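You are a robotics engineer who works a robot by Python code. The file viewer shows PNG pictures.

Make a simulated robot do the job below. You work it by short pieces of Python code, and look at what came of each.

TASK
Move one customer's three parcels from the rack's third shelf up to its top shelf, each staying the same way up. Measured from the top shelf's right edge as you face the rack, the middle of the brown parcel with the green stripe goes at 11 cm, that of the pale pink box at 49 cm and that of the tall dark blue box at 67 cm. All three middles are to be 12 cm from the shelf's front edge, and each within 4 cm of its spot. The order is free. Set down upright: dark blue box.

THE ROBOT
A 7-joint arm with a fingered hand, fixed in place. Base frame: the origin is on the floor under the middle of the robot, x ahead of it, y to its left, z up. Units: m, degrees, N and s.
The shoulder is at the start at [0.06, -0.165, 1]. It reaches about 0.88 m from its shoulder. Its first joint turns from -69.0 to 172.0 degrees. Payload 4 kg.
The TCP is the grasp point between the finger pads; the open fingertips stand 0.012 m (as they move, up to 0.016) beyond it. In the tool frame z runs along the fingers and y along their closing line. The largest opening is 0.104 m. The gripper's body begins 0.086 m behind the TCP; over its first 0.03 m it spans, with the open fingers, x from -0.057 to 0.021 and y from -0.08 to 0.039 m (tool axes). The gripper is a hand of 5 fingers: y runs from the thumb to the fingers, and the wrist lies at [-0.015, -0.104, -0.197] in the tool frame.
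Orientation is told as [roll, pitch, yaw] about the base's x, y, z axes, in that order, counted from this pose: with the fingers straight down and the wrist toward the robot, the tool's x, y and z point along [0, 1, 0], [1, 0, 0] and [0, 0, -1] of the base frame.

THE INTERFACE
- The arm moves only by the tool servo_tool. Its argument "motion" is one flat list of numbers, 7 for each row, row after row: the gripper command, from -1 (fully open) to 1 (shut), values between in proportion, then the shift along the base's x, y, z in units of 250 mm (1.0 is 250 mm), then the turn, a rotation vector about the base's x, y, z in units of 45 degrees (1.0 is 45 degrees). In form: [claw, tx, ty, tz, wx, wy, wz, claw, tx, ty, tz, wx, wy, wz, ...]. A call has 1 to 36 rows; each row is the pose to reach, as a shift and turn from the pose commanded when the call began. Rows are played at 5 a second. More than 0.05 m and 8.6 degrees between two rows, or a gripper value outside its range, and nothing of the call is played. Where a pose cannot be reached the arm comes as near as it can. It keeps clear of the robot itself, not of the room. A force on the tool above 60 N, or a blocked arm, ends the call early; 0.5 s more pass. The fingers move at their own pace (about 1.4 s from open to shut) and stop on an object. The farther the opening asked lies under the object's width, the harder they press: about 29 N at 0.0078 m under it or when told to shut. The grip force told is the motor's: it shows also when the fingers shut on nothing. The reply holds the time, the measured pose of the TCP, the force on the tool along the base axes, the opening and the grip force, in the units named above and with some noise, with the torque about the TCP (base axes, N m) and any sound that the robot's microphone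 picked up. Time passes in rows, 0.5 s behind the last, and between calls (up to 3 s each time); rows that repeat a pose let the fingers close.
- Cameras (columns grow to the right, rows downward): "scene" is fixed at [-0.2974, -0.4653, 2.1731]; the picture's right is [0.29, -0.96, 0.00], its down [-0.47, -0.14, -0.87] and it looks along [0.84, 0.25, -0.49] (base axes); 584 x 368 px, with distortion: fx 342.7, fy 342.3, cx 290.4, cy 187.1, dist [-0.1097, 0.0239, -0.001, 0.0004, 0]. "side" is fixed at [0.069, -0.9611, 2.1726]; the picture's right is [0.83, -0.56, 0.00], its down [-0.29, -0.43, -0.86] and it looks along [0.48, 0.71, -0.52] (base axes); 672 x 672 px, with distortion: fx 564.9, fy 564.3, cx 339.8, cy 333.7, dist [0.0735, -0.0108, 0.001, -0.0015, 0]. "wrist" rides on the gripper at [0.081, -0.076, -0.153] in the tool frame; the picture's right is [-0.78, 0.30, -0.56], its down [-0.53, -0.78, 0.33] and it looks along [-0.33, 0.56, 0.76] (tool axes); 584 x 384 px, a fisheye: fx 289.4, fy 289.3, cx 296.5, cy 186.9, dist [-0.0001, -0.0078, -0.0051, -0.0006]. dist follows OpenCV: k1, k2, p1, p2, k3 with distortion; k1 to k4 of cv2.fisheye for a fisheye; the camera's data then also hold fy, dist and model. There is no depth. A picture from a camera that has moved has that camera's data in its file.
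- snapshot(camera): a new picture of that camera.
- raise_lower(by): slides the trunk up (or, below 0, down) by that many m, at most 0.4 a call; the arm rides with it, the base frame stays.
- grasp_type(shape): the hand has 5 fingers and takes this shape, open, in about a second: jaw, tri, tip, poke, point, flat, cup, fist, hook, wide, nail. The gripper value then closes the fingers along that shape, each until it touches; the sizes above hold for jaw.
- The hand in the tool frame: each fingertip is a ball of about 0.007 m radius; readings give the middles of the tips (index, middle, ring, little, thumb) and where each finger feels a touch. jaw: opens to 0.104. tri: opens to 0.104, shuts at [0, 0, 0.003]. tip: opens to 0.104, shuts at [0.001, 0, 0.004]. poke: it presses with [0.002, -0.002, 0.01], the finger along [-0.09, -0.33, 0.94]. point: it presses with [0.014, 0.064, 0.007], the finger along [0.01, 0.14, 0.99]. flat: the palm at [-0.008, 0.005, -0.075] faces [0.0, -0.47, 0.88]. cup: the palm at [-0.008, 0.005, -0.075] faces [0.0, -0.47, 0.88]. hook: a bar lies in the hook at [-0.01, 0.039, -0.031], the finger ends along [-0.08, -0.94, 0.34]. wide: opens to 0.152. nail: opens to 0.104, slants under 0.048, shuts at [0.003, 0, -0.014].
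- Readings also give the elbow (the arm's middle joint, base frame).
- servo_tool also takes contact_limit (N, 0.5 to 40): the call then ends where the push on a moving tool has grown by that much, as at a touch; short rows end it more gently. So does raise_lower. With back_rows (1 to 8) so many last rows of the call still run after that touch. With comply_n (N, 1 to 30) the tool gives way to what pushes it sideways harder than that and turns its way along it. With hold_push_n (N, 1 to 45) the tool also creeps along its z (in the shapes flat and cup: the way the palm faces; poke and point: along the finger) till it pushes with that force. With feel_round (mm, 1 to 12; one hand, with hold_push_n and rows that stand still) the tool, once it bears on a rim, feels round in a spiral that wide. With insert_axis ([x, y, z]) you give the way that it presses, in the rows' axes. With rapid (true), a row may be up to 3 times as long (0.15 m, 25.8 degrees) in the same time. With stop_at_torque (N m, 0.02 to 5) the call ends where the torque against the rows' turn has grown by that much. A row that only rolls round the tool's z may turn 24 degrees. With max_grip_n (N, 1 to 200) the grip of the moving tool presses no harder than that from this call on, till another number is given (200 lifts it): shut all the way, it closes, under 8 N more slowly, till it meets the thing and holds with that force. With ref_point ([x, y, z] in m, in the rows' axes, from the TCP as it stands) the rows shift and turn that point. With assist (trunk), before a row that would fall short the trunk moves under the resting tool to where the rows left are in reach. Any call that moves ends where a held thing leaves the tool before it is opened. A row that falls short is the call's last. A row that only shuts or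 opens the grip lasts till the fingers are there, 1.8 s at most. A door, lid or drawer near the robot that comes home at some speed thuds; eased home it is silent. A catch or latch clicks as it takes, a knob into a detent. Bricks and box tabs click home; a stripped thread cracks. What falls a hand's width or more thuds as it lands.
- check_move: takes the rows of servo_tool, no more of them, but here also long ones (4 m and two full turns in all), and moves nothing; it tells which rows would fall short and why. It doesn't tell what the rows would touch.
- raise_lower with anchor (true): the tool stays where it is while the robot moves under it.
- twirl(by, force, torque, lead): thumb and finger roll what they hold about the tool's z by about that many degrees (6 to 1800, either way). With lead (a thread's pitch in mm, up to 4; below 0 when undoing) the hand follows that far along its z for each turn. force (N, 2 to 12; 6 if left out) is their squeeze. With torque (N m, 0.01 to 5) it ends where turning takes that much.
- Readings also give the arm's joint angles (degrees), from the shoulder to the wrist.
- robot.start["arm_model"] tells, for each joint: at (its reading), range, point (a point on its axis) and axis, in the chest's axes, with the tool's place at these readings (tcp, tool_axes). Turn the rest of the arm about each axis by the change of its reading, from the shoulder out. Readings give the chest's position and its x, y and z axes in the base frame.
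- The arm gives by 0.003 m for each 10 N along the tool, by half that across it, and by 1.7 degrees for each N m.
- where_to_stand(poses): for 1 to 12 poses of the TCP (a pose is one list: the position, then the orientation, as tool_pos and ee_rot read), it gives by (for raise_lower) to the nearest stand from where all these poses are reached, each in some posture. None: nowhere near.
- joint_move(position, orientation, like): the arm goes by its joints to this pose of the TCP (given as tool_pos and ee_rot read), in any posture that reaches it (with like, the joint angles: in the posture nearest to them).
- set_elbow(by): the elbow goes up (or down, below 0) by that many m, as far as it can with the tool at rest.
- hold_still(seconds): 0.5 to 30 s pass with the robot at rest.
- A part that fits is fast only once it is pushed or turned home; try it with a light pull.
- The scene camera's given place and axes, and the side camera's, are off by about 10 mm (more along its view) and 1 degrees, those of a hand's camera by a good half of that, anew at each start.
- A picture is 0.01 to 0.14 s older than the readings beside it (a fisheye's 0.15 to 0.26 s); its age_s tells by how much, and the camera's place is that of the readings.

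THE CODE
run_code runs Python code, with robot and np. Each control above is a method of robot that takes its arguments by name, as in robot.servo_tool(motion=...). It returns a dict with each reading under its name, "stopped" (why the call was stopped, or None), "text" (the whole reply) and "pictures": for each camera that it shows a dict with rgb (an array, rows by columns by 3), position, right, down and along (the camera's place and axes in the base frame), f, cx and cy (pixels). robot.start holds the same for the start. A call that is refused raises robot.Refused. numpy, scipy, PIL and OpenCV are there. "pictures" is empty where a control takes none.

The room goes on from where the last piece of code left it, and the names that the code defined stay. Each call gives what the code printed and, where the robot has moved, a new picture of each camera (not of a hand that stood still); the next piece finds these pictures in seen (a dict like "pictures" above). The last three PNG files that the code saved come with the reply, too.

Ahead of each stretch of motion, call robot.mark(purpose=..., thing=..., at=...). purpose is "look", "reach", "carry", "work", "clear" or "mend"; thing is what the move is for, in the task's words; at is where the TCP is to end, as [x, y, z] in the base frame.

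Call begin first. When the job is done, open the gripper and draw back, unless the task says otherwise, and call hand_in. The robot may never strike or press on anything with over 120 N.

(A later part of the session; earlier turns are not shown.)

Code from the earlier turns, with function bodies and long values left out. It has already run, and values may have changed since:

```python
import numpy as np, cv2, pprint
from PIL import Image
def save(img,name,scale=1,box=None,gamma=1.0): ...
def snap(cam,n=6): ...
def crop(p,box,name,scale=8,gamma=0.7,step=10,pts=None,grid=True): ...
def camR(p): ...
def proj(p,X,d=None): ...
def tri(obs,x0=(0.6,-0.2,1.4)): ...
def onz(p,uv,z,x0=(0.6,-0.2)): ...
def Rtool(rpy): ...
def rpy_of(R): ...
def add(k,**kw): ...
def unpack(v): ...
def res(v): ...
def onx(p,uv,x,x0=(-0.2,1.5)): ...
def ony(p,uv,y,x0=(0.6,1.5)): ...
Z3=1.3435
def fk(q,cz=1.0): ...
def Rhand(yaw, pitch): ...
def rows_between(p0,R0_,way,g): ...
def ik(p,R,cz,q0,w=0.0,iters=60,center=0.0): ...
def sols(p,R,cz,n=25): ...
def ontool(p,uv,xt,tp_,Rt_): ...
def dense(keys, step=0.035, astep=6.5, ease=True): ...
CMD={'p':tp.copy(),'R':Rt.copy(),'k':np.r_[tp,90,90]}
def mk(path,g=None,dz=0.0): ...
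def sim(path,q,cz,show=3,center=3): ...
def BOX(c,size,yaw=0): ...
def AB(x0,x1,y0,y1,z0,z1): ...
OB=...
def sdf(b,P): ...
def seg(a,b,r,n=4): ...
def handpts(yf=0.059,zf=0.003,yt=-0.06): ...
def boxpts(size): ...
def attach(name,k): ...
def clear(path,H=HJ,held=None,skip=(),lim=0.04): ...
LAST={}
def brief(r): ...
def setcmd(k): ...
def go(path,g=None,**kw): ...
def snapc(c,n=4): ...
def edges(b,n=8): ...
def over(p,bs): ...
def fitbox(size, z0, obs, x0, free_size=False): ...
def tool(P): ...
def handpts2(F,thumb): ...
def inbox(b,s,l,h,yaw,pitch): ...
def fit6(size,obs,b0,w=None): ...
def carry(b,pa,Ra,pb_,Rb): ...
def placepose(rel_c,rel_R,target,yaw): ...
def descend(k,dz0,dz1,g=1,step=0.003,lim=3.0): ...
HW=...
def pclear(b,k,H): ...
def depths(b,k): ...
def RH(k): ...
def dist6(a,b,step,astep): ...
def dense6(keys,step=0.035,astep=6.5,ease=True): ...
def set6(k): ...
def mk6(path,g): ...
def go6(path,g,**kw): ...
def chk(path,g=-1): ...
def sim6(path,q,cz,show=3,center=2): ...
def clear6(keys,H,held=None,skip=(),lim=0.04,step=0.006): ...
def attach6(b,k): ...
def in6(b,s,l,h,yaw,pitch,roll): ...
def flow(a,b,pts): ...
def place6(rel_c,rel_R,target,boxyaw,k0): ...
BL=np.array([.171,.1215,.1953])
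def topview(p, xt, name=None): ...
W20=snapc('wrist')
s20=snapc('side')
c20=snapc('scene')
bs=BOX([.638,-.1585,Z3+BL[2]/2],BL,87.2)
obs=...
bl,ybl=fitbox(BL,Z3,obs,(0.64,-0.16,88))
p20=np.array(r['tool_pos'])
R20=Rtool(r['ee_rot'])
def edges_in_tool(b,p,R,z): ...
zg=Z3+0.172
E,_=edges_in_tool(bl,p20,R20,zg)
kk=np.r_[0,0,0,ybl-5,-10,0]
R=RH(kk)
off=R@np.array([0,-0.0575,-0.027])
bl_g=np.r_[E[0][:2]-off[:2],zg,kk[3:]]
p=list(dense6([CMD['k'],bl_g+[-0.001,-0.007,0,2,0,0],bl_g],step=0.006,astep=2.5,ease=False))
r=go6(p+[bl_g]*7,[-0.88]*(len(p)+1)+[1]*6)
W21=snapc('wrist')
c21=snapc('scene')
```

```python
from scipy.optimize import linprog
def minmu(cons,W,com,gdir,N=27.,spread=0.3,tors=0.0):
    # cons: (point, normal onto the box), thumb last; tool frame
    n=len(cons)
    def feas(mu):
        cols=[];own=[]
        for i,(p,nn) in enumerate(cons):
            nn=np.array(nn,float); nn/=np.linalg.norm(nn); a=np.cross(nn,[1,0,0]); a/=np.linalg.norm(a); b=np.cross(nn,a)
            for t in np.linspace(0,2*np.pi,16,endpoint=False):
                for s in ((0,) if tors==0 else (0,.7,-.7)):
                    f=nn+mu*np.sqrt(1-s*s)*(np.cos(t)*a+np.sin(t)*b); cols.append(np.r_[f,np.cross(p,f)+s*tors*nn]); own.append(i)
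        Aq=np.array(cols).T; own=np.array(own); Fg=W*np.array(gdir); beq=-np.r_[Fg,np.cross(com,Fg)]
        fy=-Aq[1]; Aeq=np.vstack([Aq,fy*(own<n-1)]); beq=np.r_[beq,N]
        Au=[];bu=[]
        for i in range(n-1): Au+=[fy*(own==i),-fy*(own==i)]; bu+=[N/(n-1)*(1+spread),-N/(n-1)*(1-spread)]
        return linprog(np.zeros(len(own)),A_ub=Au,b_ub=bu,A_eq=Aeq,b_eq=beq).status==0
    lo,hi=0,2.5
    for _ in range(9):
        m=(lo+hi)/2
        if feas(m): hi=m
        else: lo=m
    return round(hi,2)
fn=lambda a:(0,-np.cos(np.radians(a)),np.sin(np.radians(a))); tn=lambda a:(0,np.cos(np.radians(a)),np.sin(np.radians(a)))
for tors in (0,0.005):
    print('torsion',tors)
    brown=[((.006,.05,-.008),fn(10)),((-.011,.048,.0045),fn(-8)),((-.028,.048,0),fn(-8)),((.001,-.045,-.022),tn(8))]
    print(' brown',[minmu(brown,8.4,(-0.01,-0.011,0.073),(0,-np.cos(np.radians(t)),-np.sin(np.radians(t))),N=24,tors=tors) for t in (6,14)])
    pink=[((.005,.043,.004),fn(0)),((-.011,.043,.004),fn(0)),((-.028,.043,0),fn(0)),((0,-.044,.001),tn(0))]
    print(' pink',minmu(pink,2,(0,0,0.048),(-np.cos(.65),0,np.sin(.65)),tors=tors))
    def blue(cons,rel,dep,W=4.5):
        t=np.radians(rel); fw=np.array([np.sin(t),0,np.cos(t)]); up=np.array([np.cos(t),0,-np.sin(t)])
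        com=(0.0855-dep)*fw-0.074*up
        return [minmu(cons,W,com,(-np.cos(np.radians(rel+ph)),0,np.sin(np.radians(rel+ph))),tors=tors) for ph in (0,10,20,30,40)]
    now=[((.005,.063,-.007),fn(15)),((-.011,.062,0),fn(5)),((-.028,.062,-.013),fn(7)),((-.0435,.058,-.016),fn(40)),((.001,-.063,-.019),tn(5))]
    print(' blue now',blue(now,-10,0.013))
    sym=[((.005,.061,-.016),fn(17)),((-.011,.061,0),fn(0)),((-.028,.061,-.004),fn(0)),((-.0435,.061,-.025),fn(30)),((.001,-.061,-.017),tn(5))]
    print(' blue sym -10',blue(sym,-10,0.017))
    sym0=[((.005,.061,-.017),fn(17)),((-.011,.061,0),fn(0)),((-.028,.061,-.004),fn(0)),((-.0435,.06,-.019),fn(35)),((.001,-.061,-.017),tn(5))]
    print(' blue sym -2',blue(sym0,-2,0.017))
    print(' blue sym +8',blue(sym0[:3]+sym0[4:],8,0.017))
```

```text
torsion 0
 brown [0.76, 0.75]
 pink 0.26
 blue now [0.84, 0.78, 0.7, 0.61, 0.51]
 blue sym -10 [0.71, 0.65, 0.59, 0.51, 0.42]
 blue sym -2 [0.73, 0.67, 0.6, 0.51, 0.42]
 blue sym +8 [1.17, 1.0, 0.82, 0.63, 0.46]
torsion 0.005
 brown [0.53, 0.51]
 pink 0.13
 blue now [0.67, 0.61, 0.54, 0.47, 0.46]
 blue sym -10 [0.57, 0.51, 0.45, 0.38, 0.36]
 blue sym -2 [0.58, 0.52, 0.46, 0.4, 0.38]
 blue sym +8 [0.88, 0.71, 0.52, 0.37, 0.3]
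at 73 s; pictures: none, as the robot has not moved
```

```python
import inspect
print(HW.round(3)); 
W22=snapc('wrist'); c22=snapc('scene'); s22=snapc('side')
crop(W22,(0,0,584,384),'w.png',2,gamma=0.6,step=50,pts=over(W22,[bl]))
crop(s22,(0,0,672,672),'s.png',2,gamma=0.7,step=50)
crop(c22,(150,60,450,300),'c.png',4,gamma=0.7,step=50)
print(LAST['r']['text'])
```

```text
[[ 0.007  0.026 -0.077  0.01 ]
 [ 0.007  0.034 -0.072  0.01 ]
 [ 0.007  0.041 -0.068  0.01 ]
 [ 0.007  0.049 -0.063  0.01 ]
 [ 0.007  0.056 -0.059  0.01 ]
 [ 0.007  0.064 -0.054  0.01 ]
 [ 0.007  0.064 -0.054  0.009]
 [ 0.007  0.066 -0.049  0.009]
 [ 0.007  0.069 -0.045  0.009]
 [ 0.007  0.071 -0.04   0.009]
 [ 0.007  0.074 -0.036  0.009]
 [ 0.007  0.076 -0.031  0.009]
 [ 0.007  0.076 -0.031  0.008]
 [ 0.007  0.077 -0.028  0.008]
 [ 0.007  0.079 -0.024  0.008]
 [ 0.007  0.08  -0.021  0.008]
 [ 0.007  0.082 -0.017  0.008]
 [ 0.007  0.083 -0.014  0.008]
 [-0.012  0.031 -0.079  0.01 ]
 [-0.012  0.039 -0.074  0.01 ]
 [-0.012  0.047 -0.069  0.01 ]
 [-0.012  0.056 -0.065  0.01 ]
 [-0.012  0.064 -0.06   0.01 ]
 [-0.012  0.072 -0.055  0.01 ]
 [-0.012  0.072 -0.055  0.009]
 [-0.012  0.074 -0.05   0.009]
 [-0.012  0.076 -0.044  0.009]
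 [-0.012  0.079 -0.039  0.009]
 [-0.012  0.081 -0.033  0.009]
 [-0.012  0.083 -0.028  0.009]
 [-0.012  0.083 -0.028  0.008]
 [-0.012  0.083 -0.025  0.008]
 [-0.012  0.083 -0.021  0.008]
 [-0.012  0.083 -0.018  0.008]
 [-0.012  0.083 -0.014  0.008]
 [-0.012  0.083 -0.011  0.008]
 [-0.029  0.028 -0.08   0.01 ]
 [-0.029  0.035 -0.076  0.01 ]
 [-0.029  0.042 -0.071  0.01 ]
 [-0.029  0.05  -0.067  0.01 ]
 [-0.029  0.057 -0.062  0.01 ]
 [-0.029  0.064 -0.058  0.01 ]
 [-0.029  0.064 -0.058  0.009]
 [-0.029  0.067 -0.053  0.009]
 [-0.029  0.069 -0.048  0.009]
 [-0.029  0.072 -0.042  0.009]
 [-0.029  0.074 -0.037  0.009]
 [-0.029  0.077 -0.032  0.009]
 [-0.029  0.077 -0.032  0.008]
 [-0.029  0.078 -0.029  0.008]
 [-0.029  0.079 -0.026  0.008]
 [-0.029  0.081 -0.022  0.008]
 [-0.029  0.082 -0.019  0.008]
 [-0.029  0.083 -0.016  0.008]
 [-0.047  0.018 -0.085  0.01 ]
 [-0.047  0.024 -0.08   0.01 ]
 [-0.047  0.029 -0.076  0.01 ]
 [-0.047  0.035 -0.071  0.01 ]
 [-0.047  0.04  -0.067  0.01 ]
 [-0.047  0.046 -0.062  0.01 ]
 [-0.047  0.046 -0.062  0.009]
 [-0.047  0.049 -0.059  0.009]
 [-0.047  0.053 -0.056  0.009]
 [-0.047  0.056 -0.053  0.009]
 [-0.047  0.06  -0.05   0.009]
 [-0.047  0.063 -0.047  0.009]
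 [-0.047  0.063 -0.047  0.008]
 [-0.047  0.066 -0.045  0.008]
 [-0.047  0.069 -0.043  0.008]
 [-0.047  0.072 -0.042  0.008]
 [-0.047  0.075 -0.04   0.008]
 [-0.047  0.078 -0.038  0.008]
 [ 0.    -0.033 -0.09   0.014]
 [ 0.    -0.037 -0.083  0.014]
 [ 0.    -0.041 -0.076  0.014]
 [ 0.    -0.044 -0.069  0.014]
 [ 0.    -0.048 -0.062  0.014]
 [ 0.    -0.052 -0.055  0.014]
 [ 0.    -0.052 -0.055  0.01 ]
 [ 0.    -0.055 -0.051  0.01 ]
 [ 0.    -0.059 -0.047  0.01 ]
 [ 0.    -0.062 -0.043  0.01 ]
 [ 0.    -0.066 -0.039  0.01 ]
 [ 0.    -0.069 -0.035  0.01 ]
 [ 0.    -0.069 -0.035  0.008]
 [ 0.    -0.072 -0.031  0.008]
 [ 0.    -0.075 -0.026  0.008]
 [ 0.    -0.078 -0.022  0.008]
 [ 0.    -0.081 -0.017  0.008]
 [ 0.    -0.084 -0.013  0.008]
 [ 0.005  0.022 -0.082  0.018]
 [ 0.005  0.001 -0.096  0.018]
 [ 0.005 -0.019 -0.111  0.018]
 [ 0.005 -0.04  -0.125  0.018]
 [-0.018  0.022 -0.082  0.018]
 [-0.018  0.001 -0.096  0.018]
 [-0.018 -0.019 -0.111  0.018]
 [-0.018 -0.04  -0.125  0.018]
 [-0.04   0.022 -0.082  0.018]
 [-0.04   0.001 -0.096  0.018]
 [-0.04  -0.019 -0.111  0.018]
 [-0.04  -0.04  -0.125  0.018]
 [-0.015 -0.05  -0.125  0.048]
 [-0.015 -0.068 -0.149  0.048]
 [-0.015 -0.086 -0.173  0.048]
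 [-0.015 -0.104 -0.197  0.048]
 [ 0.081 -0.076 -0.153  0.025]
 [ 0.09  -0.09  -0.175  0.025]]
time: 72.5
tool_pos: [0.6396, -0.2254, 1.5143]
ee_rot: [100.2, -0.4, -7.3]
contact_force: [1.5, -2.5, -0.1]
mean force: [0.3, -3.99, 0.34]
torque: [0.05, -0.31, -0.22]
grip_width: 0.1202
grip_force: 28.7
shape: wide
fingertips: [[0.0065, 0.0669, -0.0019], [-0.0112, 0.0662, 0.0002], [-0.0277, 0.0662, -0.0032], [-0.0415, 0.0592, -0.0197], [0.0017, -0.0688, -0.0045]]
touch: [[0.0054, 0.0629, -0.0068], [-0.0107, 0.0616, 0.0003], [-0.028, 0.0619, -0.0129], [-0.0435, 0.058, -0.016], [0.0006, -0.0631, -0.0192]]
joint angles: [95.4, 68.0, -81.8, 85.8, -6.5, 27.3, -161.6]
elbow: [0.2052, -0.4698, 1.3935]
joints allow a turn about the tool's z of: [100.0, -10.0]
trunk travel left (down, up): [-0.877, 0.033]
chest position: [0.0044, -0.0071, 1.3755]
chest axes: [[1.0, 0.0002, -0.0031], [-0.0001, 1.0, 0.0048], [0.0031, -0.0048, 1.0]]
at 73 s; pictures: w.png, s.png, c.png
```

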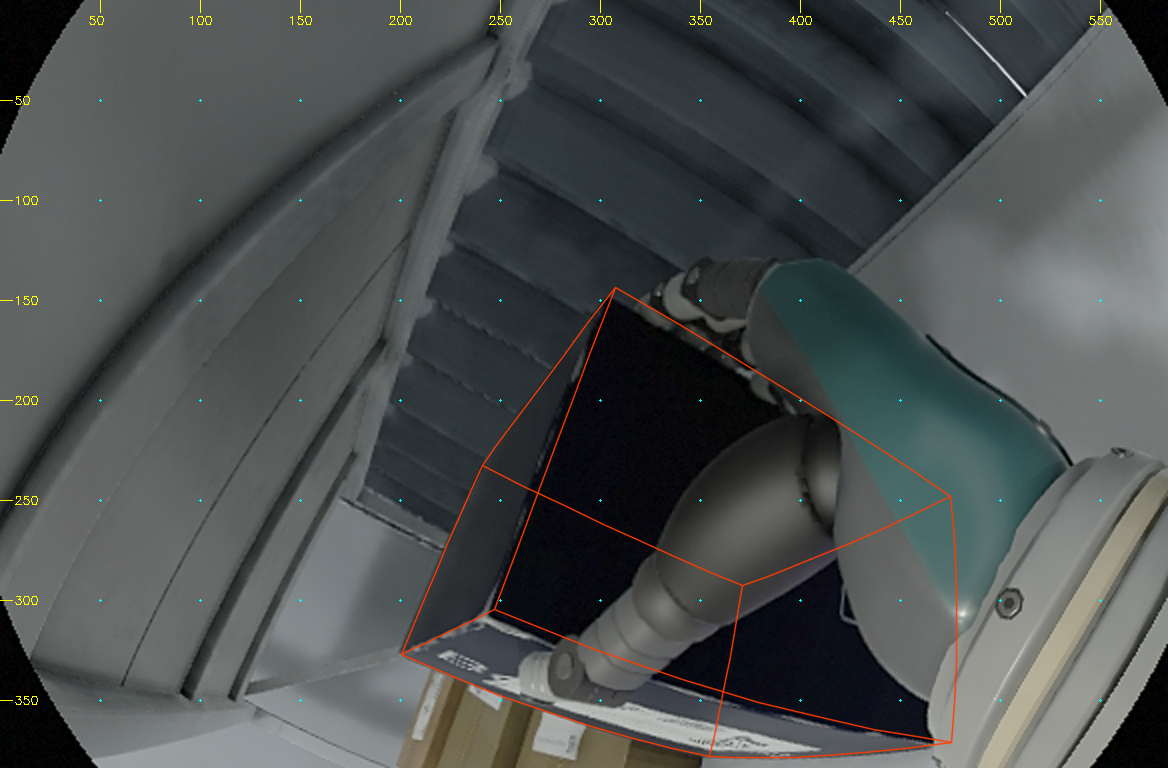

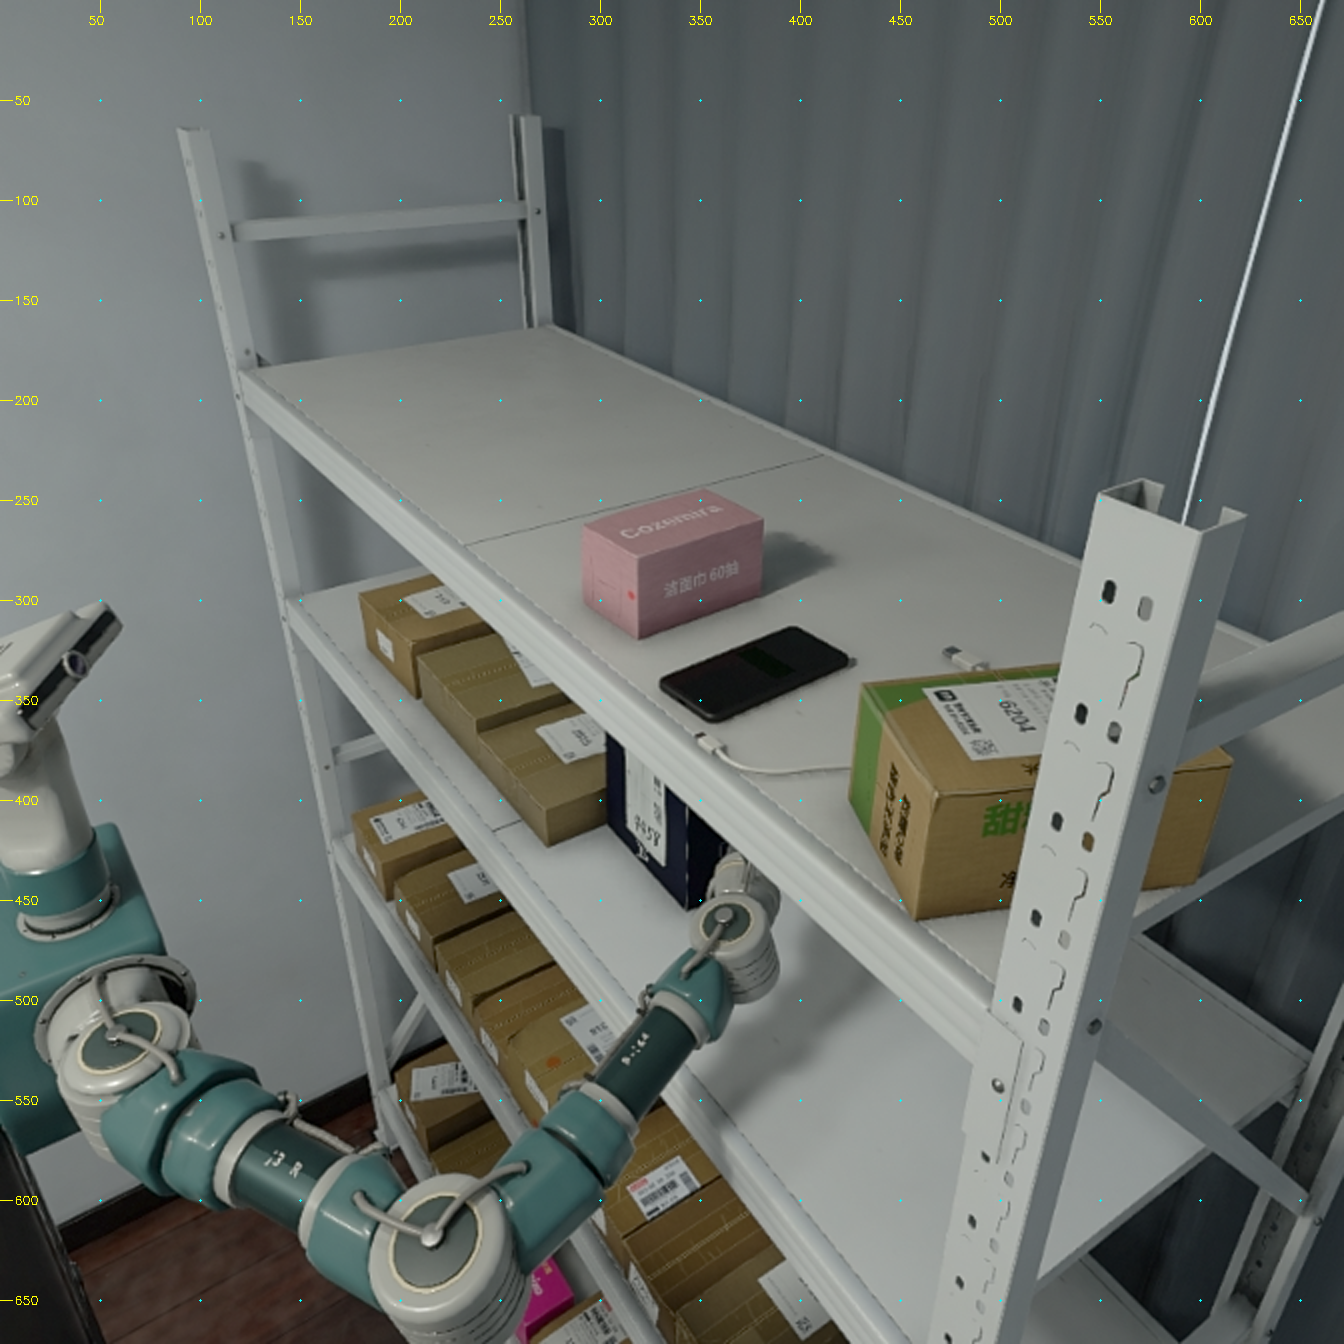

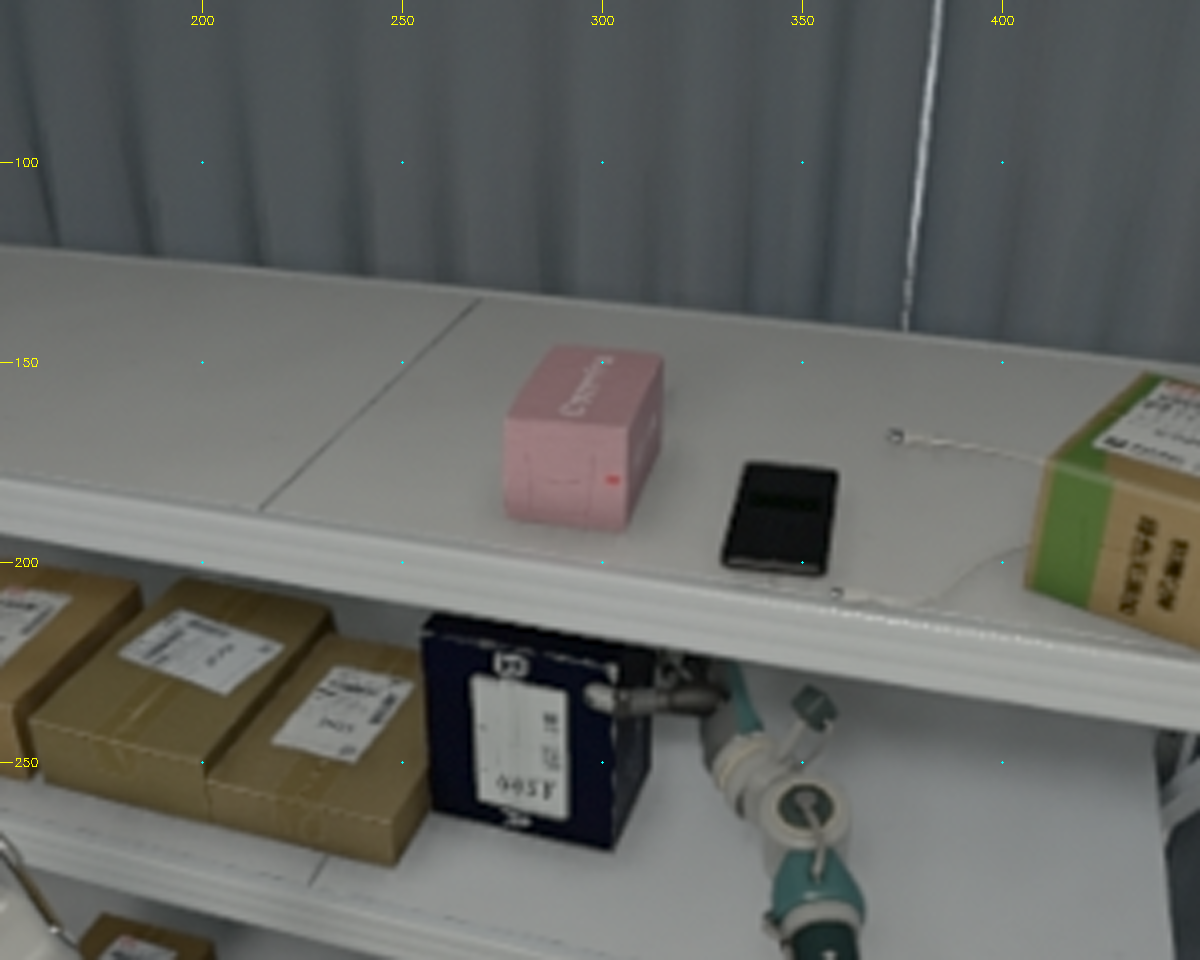

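```python
r=LAST['r']; pm=np.array(r['tool_pos']); Rm=Rtool(r['ee_rot'])
Ef=pm+Rm@np.array([0.0,-0.0612,-0.0192]); Eb=pm+Rm@np.array([0.0,0.0610,-0.0078])
print(Ef,Eb,np.degrees(np.arctan2(*(Eb-Ef)[1::-1])))
obsW=[(W22,(-1,-1,1),np.array([303,148.])),(W22,(-1,1,1),np.array([242,309.])),(W22,(1,1,1),np.array([200,327.])),(W22,(-1,1,-1),np.array([466,371.]))]
b_,y_=fitbox(BL,Z3,obsW,[0.64,-0.153,88])
print(edges_in_tool(b_,pm,Rm,1.515))
crop(W22,(180,120,500,384),'w.png',4,gamma=0.5,step=20,pts=over(W22,[b_]))
crop(c22,(240,195,340,285),'c.png',10,gamma=0.55,step=10,pts=over(c22,[b_]))
crop(s22,(285,350,405,470),'s.png',9,gamma=0.55,step=10,pts=over(s22,[b_]))
```

```text
[ 0.5765 -0.2364  1.5105] [ 0.6991 -0.2408  1.5133] -2.0533499485949704
[ 0.6415 -0.151  87.5435] [-0.2  1.  -0.3 -1.  -0.4 -1.1  1.4  1.8]
(array([[ 0.5772, -0.2339,  1.515 ],
       [ 0.6986, -0.2391,  1.515 ]]), array([[ 0.004 , -0.0608, -0.0159],
       [ 0.0013,  0.0602, -0.0059]]))
at 73 s; pictures: w.png, c.png, s.png
```

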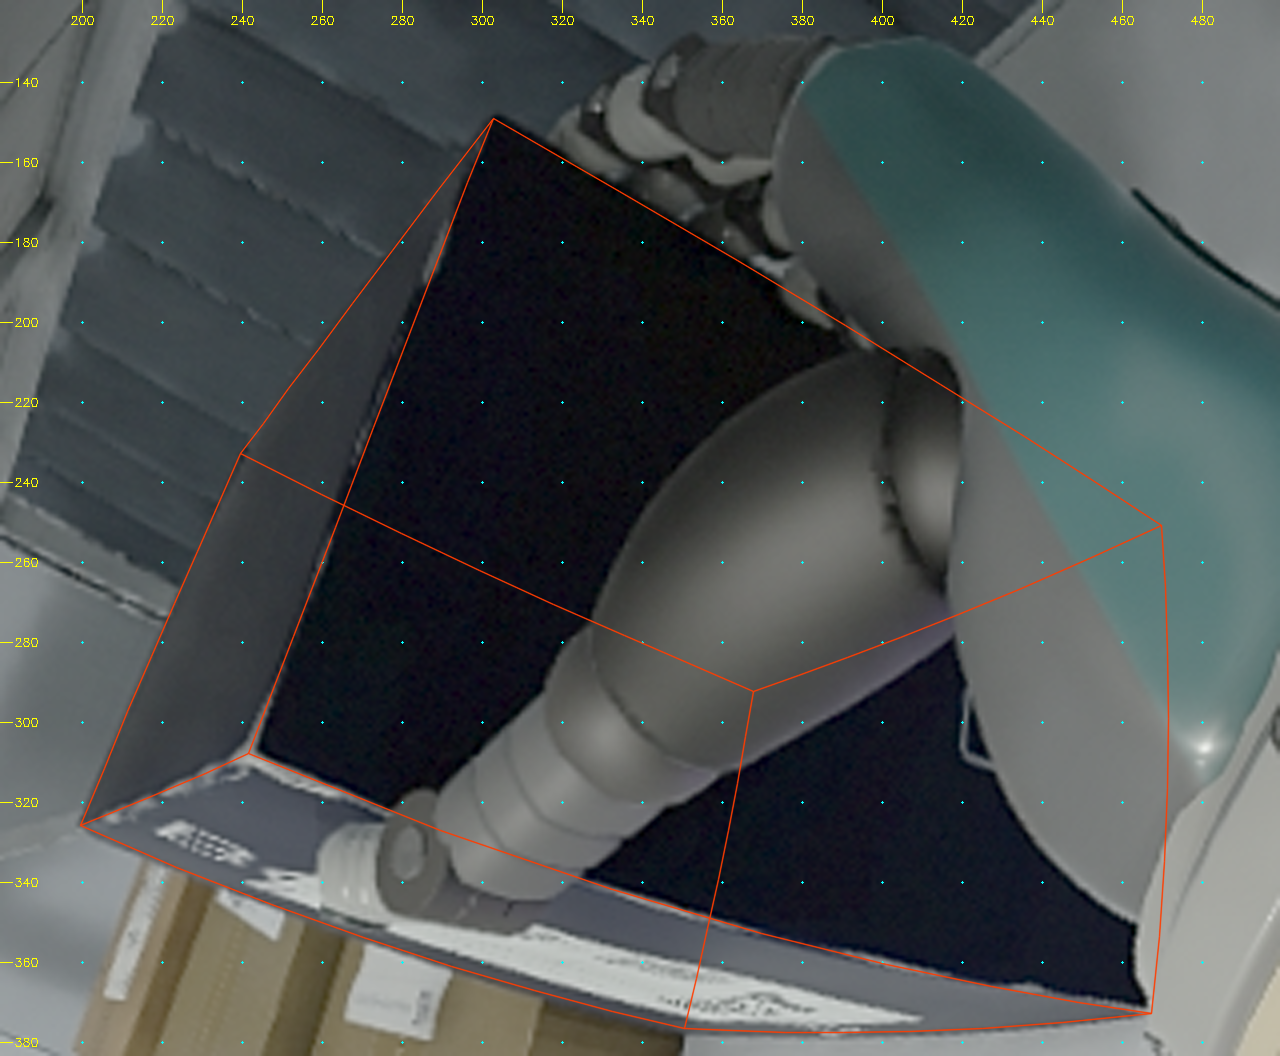

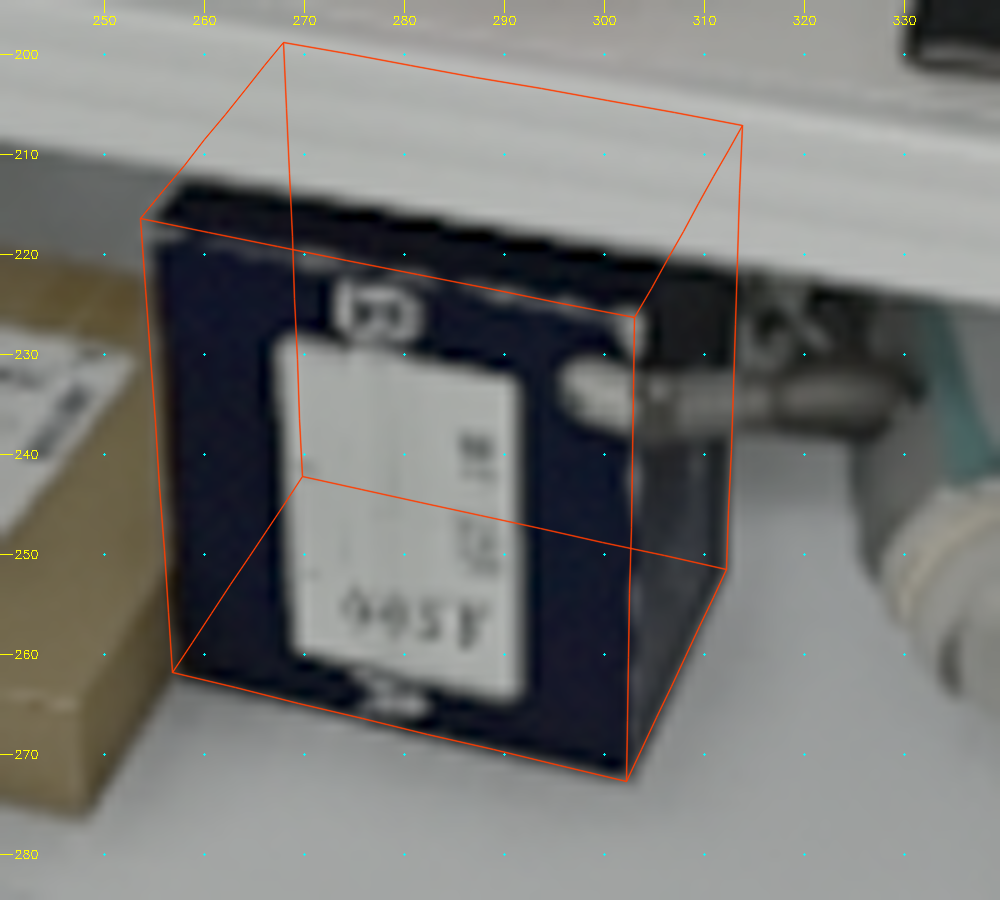

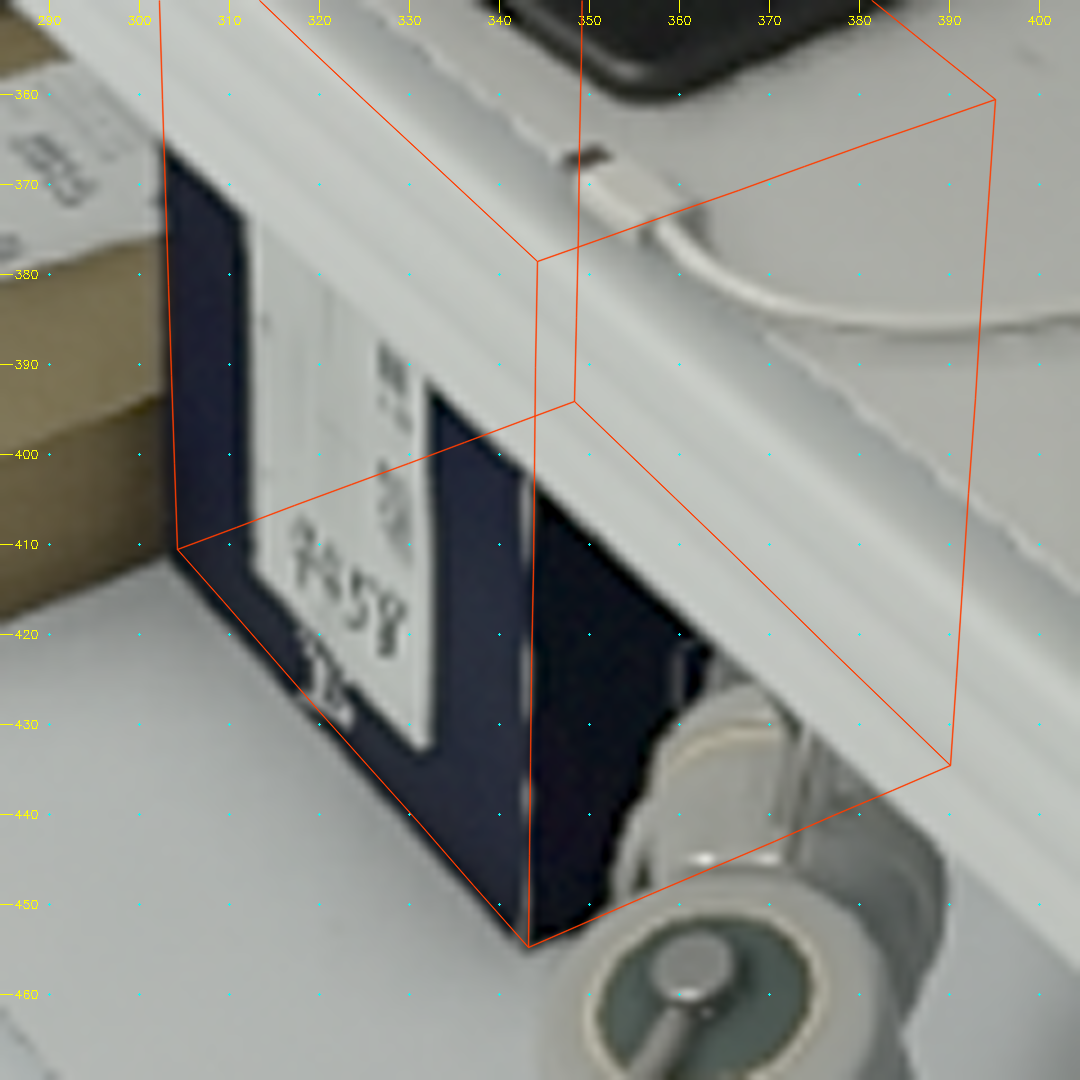

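```python
bl=BOX([0.6412,-0.1522,Z3+BL[2]/2],BL,87.8); OB['blue']=bl
OB['b3']=(np.array([0.627,0.021,1.3722]),OB['b3'][1],OB['b3'][2])
Ef=np.array([0.5770,-0.2353,1.511])
kk=np.array([0,0,0,88.5,-10,0.]); R=RH(kk)
kk[:3]=Ef-R@np.array([0,-0.0587,-0.026]); print(kk, kk-CMD['k'])
print(edges_in_tool(bl,kk[:3],R,1.511))
bl_g2=kk.copy()
path=dense6([CMD['k'],kk],step=0.006,astep=2,ease=False); print(path)
chk(path,-0.88)
clear6([CMD['k'],kk],HW)
q=sim6(path,LAST['r']['joint angles'],1.3755,show=1,center=0)
```

```text
[  0.6364  -0.2112   1.5155  88.5    -10.       0.    ] [-0.0016  0.011   0.      5.1051  0.      0.    ]
(array([[ 0.5772, -0.2353,  1.511 ],
       [ 0.6986, -0.24  ,  1.511 ]]), array([[-0.    , -0.0585, -0.026 ],
       [ 0.0003,  0.063 , -0.0275]]))
[[  0.6374  -0.2186   1.5155  85.0966 -10.       0.    ]
 [  0.6369  -0.2149   1.5155  86.7983 -10.       0.    ]
 [  0.6364  -0.2112   1.5155  88.5    -10.       0.    ]]
3 every row is in reach
3 {'hand-blue': (0.002, 2)}
0 [  0.637  -0.219   1.516  85.097 -10.      0.   ] [  95.   67.  -82.   83.   -6.   31. -162.] el [ 0.21 -0.47  1.39] wr [ 0.52 -0.4   1.47] 
1 [  0.637  -0.215   1.516  86.798 -10.      0.   ] [  95.   66.  -81.   81.   -5.   33. -162.] el [ 0.22 -0.47  1.39] wr [ 0.52 -0.4   1.47] 
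2 [  0.636  -0.211   1.516  88.5   -10.      0.   ] [  95.   65.  -81.   80.   -5.   35. -162.] el [ 0.22 -0.46  1.39] wr [ 0.53 -0.4   1.47]
at 73 s; pictures: scene, wrist, side
```

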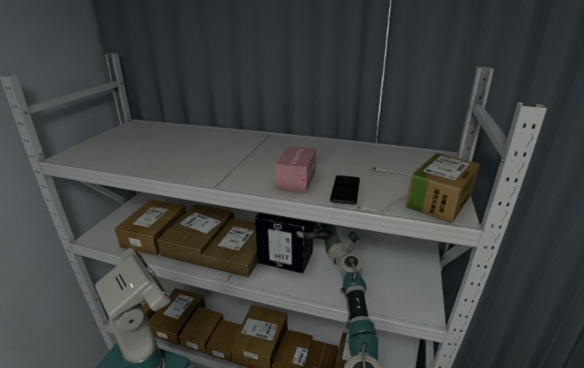

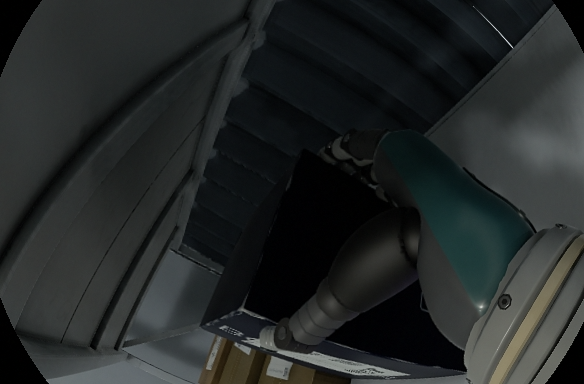

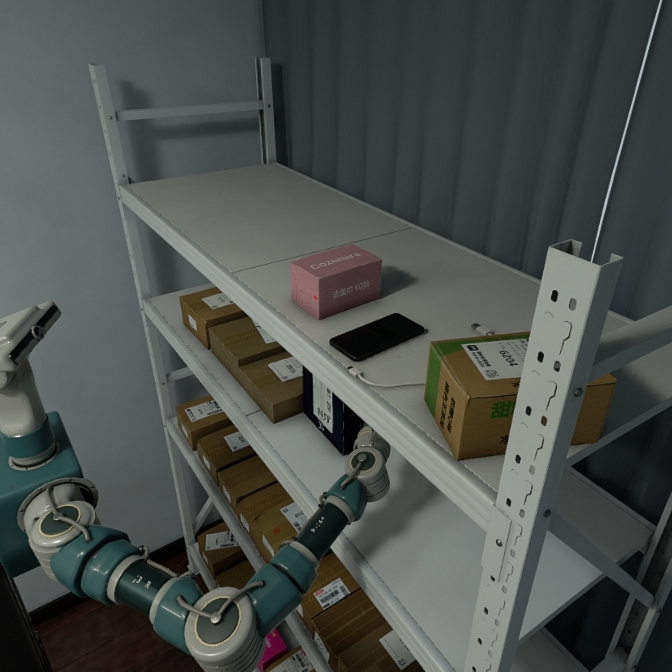

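```python
robot.mark(purpose="mend",thing="tall dark blue box",at=[float(v) for v in bl_g2[:3]])
path=np.vstack([CMD['k'],path])
r=go6(path,-0.9)
W23=snapc('wrist')
crop(W23,(180,100,500,384),'w.png',4,gamma=0.5,step=20,pts=over(W23,[bl]))
```

```text
stopped None | time 74.5 | tool_pos [0.6369, -0.2141, 1.5155] | ee_rot [100.1, 0.3, -1.3] | contact_force [-1.9, -5.0, 0.0] | torque [-0.04, 0.01, 0.29] | grip_width 0.1487 | grip_force 0.0 | joint angles [95.2, 65.1, -81.3, 81.3, -6.0, 34.7, -161.0] | elbow [0.2223, -0.4642, 1.3931] | chest position [0.0026, -0.0072, 1.3746] | 
fingertips [[0.0058, 0.0789, -0.0113], [-0.0104, 0.0787, -0.0104], [-0.0278, 0.0804, -0.0142], [-0.045, 0.0754, -0.0348], [0.0014, -0.082, -0.0142]]
touch [None, None, None, None, [-0.0004, -0.0591, -0.021]]
joints allow a turn about the tool's z of [90.0, -10.0]
pos err [ 0.0005 -0.0029 -0.    ] rot err [0.1 0.3 0.2]
at 75 s; pictures: scene, wrist, side, w.png
```

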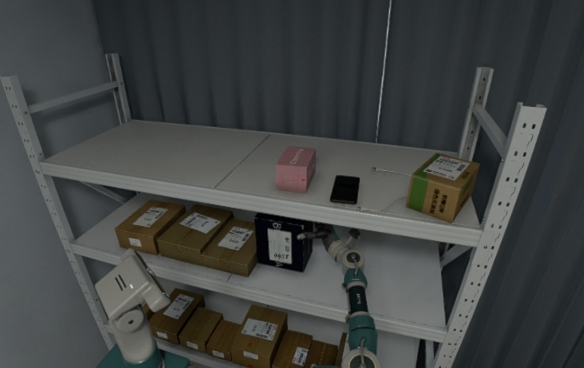

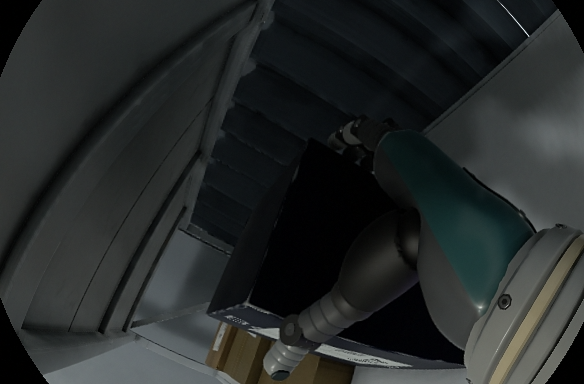

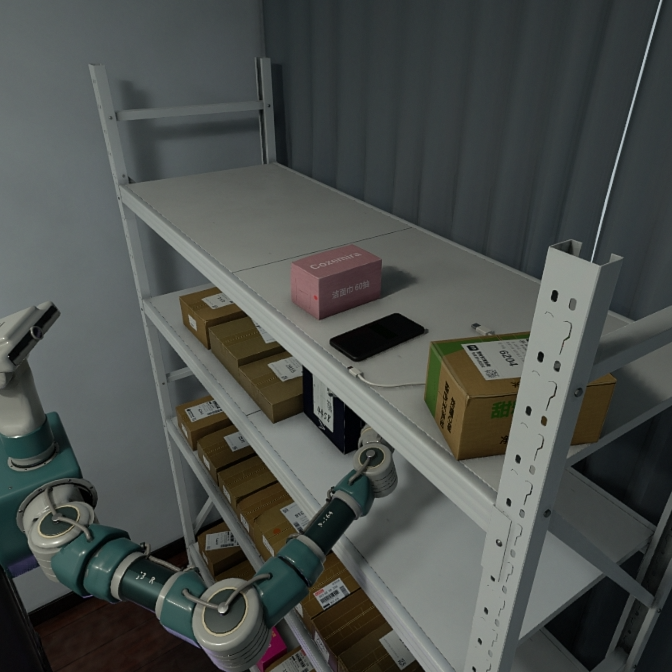

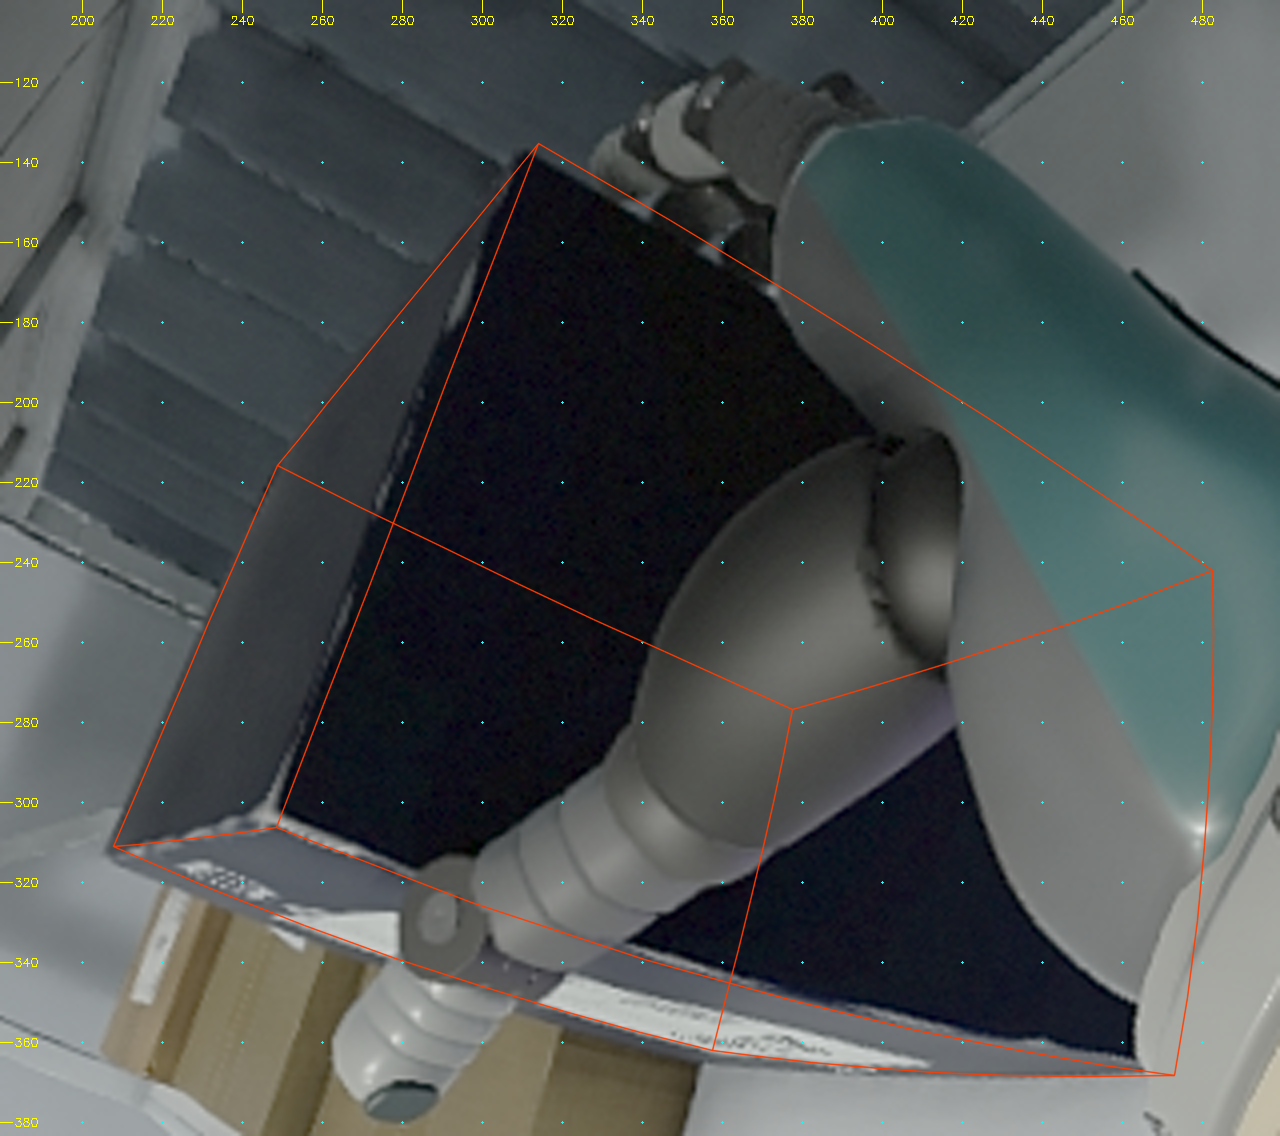

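```python
robot.mark(purpose="reach",thing="tall dark blue box",at=[float(v) for v in bl_g2[:3]])
r=go6([bl_g2]*6,1.0)
W24=snapc('wrist'); c24=snapc('scene'); s24=snapc('side')
crop(W24,(180,100,500,384),'w.png',4,gamma=0.5,step=20,pts=over(W24,[bl]))
crop(c24,(200,195,340,285),'c.png',8,gamma=0.55,step=10,pts=over(c24,[bl]))
print(r['text'])
```

```text
stopped None | time 76.2 | tool_pos [0.6374, -0.214, 1.5141] | ee_rot [100.2, 0.2, -1.9] | contact_force [1.3, -4.8, -0.5] | torque [-0.03, -0.03, 0.09] | grip_width 0.1393 | grip_force 5.0 | joint angles [95.3, 65.3, -81.3, 81.7, -6.1, 34.1, -161.0] | elbow [0.216, -0.4676, 1.3902] | chest position [0.0044, -0.0069, 1.3753] | 
mean force [0.32, -4.63, 0.23]
fingertips [[0.006, 0.0724, -0.0072], [-0.0117, 0.0708, -0.0046], [-0.0273, 0.0743, -0.0078], [-0.044, 0.0723, -0.0321], [0.001, -0.0825, -0.0135]]
touch [[0.0063, 0.0659, -0.0193], [-0.0103, 0.066, -0.0041], [-0.0294, 0.0661, -0.0253], None, [-0.0014, -0.0599, -0.0215]]
joints allow a turn about the tool's z of [90.0, -10.0]
pos err [ 0.001  -0.0028 -0.0014] rot err [ 0.2  0.2 -0.4]
time: 76.2
tool_pos: [0.6374, -0.214, 1.5141]
ee_rot: [100.2, 0.2, -1.9]
contact_force: [1.3, -4.8, -0.5]
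mean force: [0.32, -4.63, 0.23]
torque: [-0.03, -0.03, 0.09]
grip_width: 0.1393
grip_force: 5.0
shape: wide
fingertips: [[0.006, 0.0724, -0.0072], [-0.0117, 0.0708, -0.0046], [-0.0273, 0.0743, -0.0078], [-0.044, 0.0723, -0.0321], [0.001, -0.0825, -0.0135]]
touch: [[0.0063, 0.0659, -0.0193], [-0.0103, 0.066, -0.0041], [-0.0294, 0.0661, -0.0253], -, [-0.0014, -0.0599, -0.0215]]
joint angles: [95.3, 65.3, -81.3, 81.7, -6.1, 34.1, -161.0]
elbow: [0.216, -0.4676, 1.3902]
joints allow a turn about the tool's z of: [90.0, -10.0]
trunk travel left (down, up): [-0.871, 0.039]
chest position: [0.0044, -0.0069, 1.3753]
chest axes: [[1.0, -0.0001, -0.0028], [0.0001, 1.0, 0.0052], [0.0028, -0.0052, 1.0]]
at 76 s; pictures: scene, wrist, side, w.png, c.png
```

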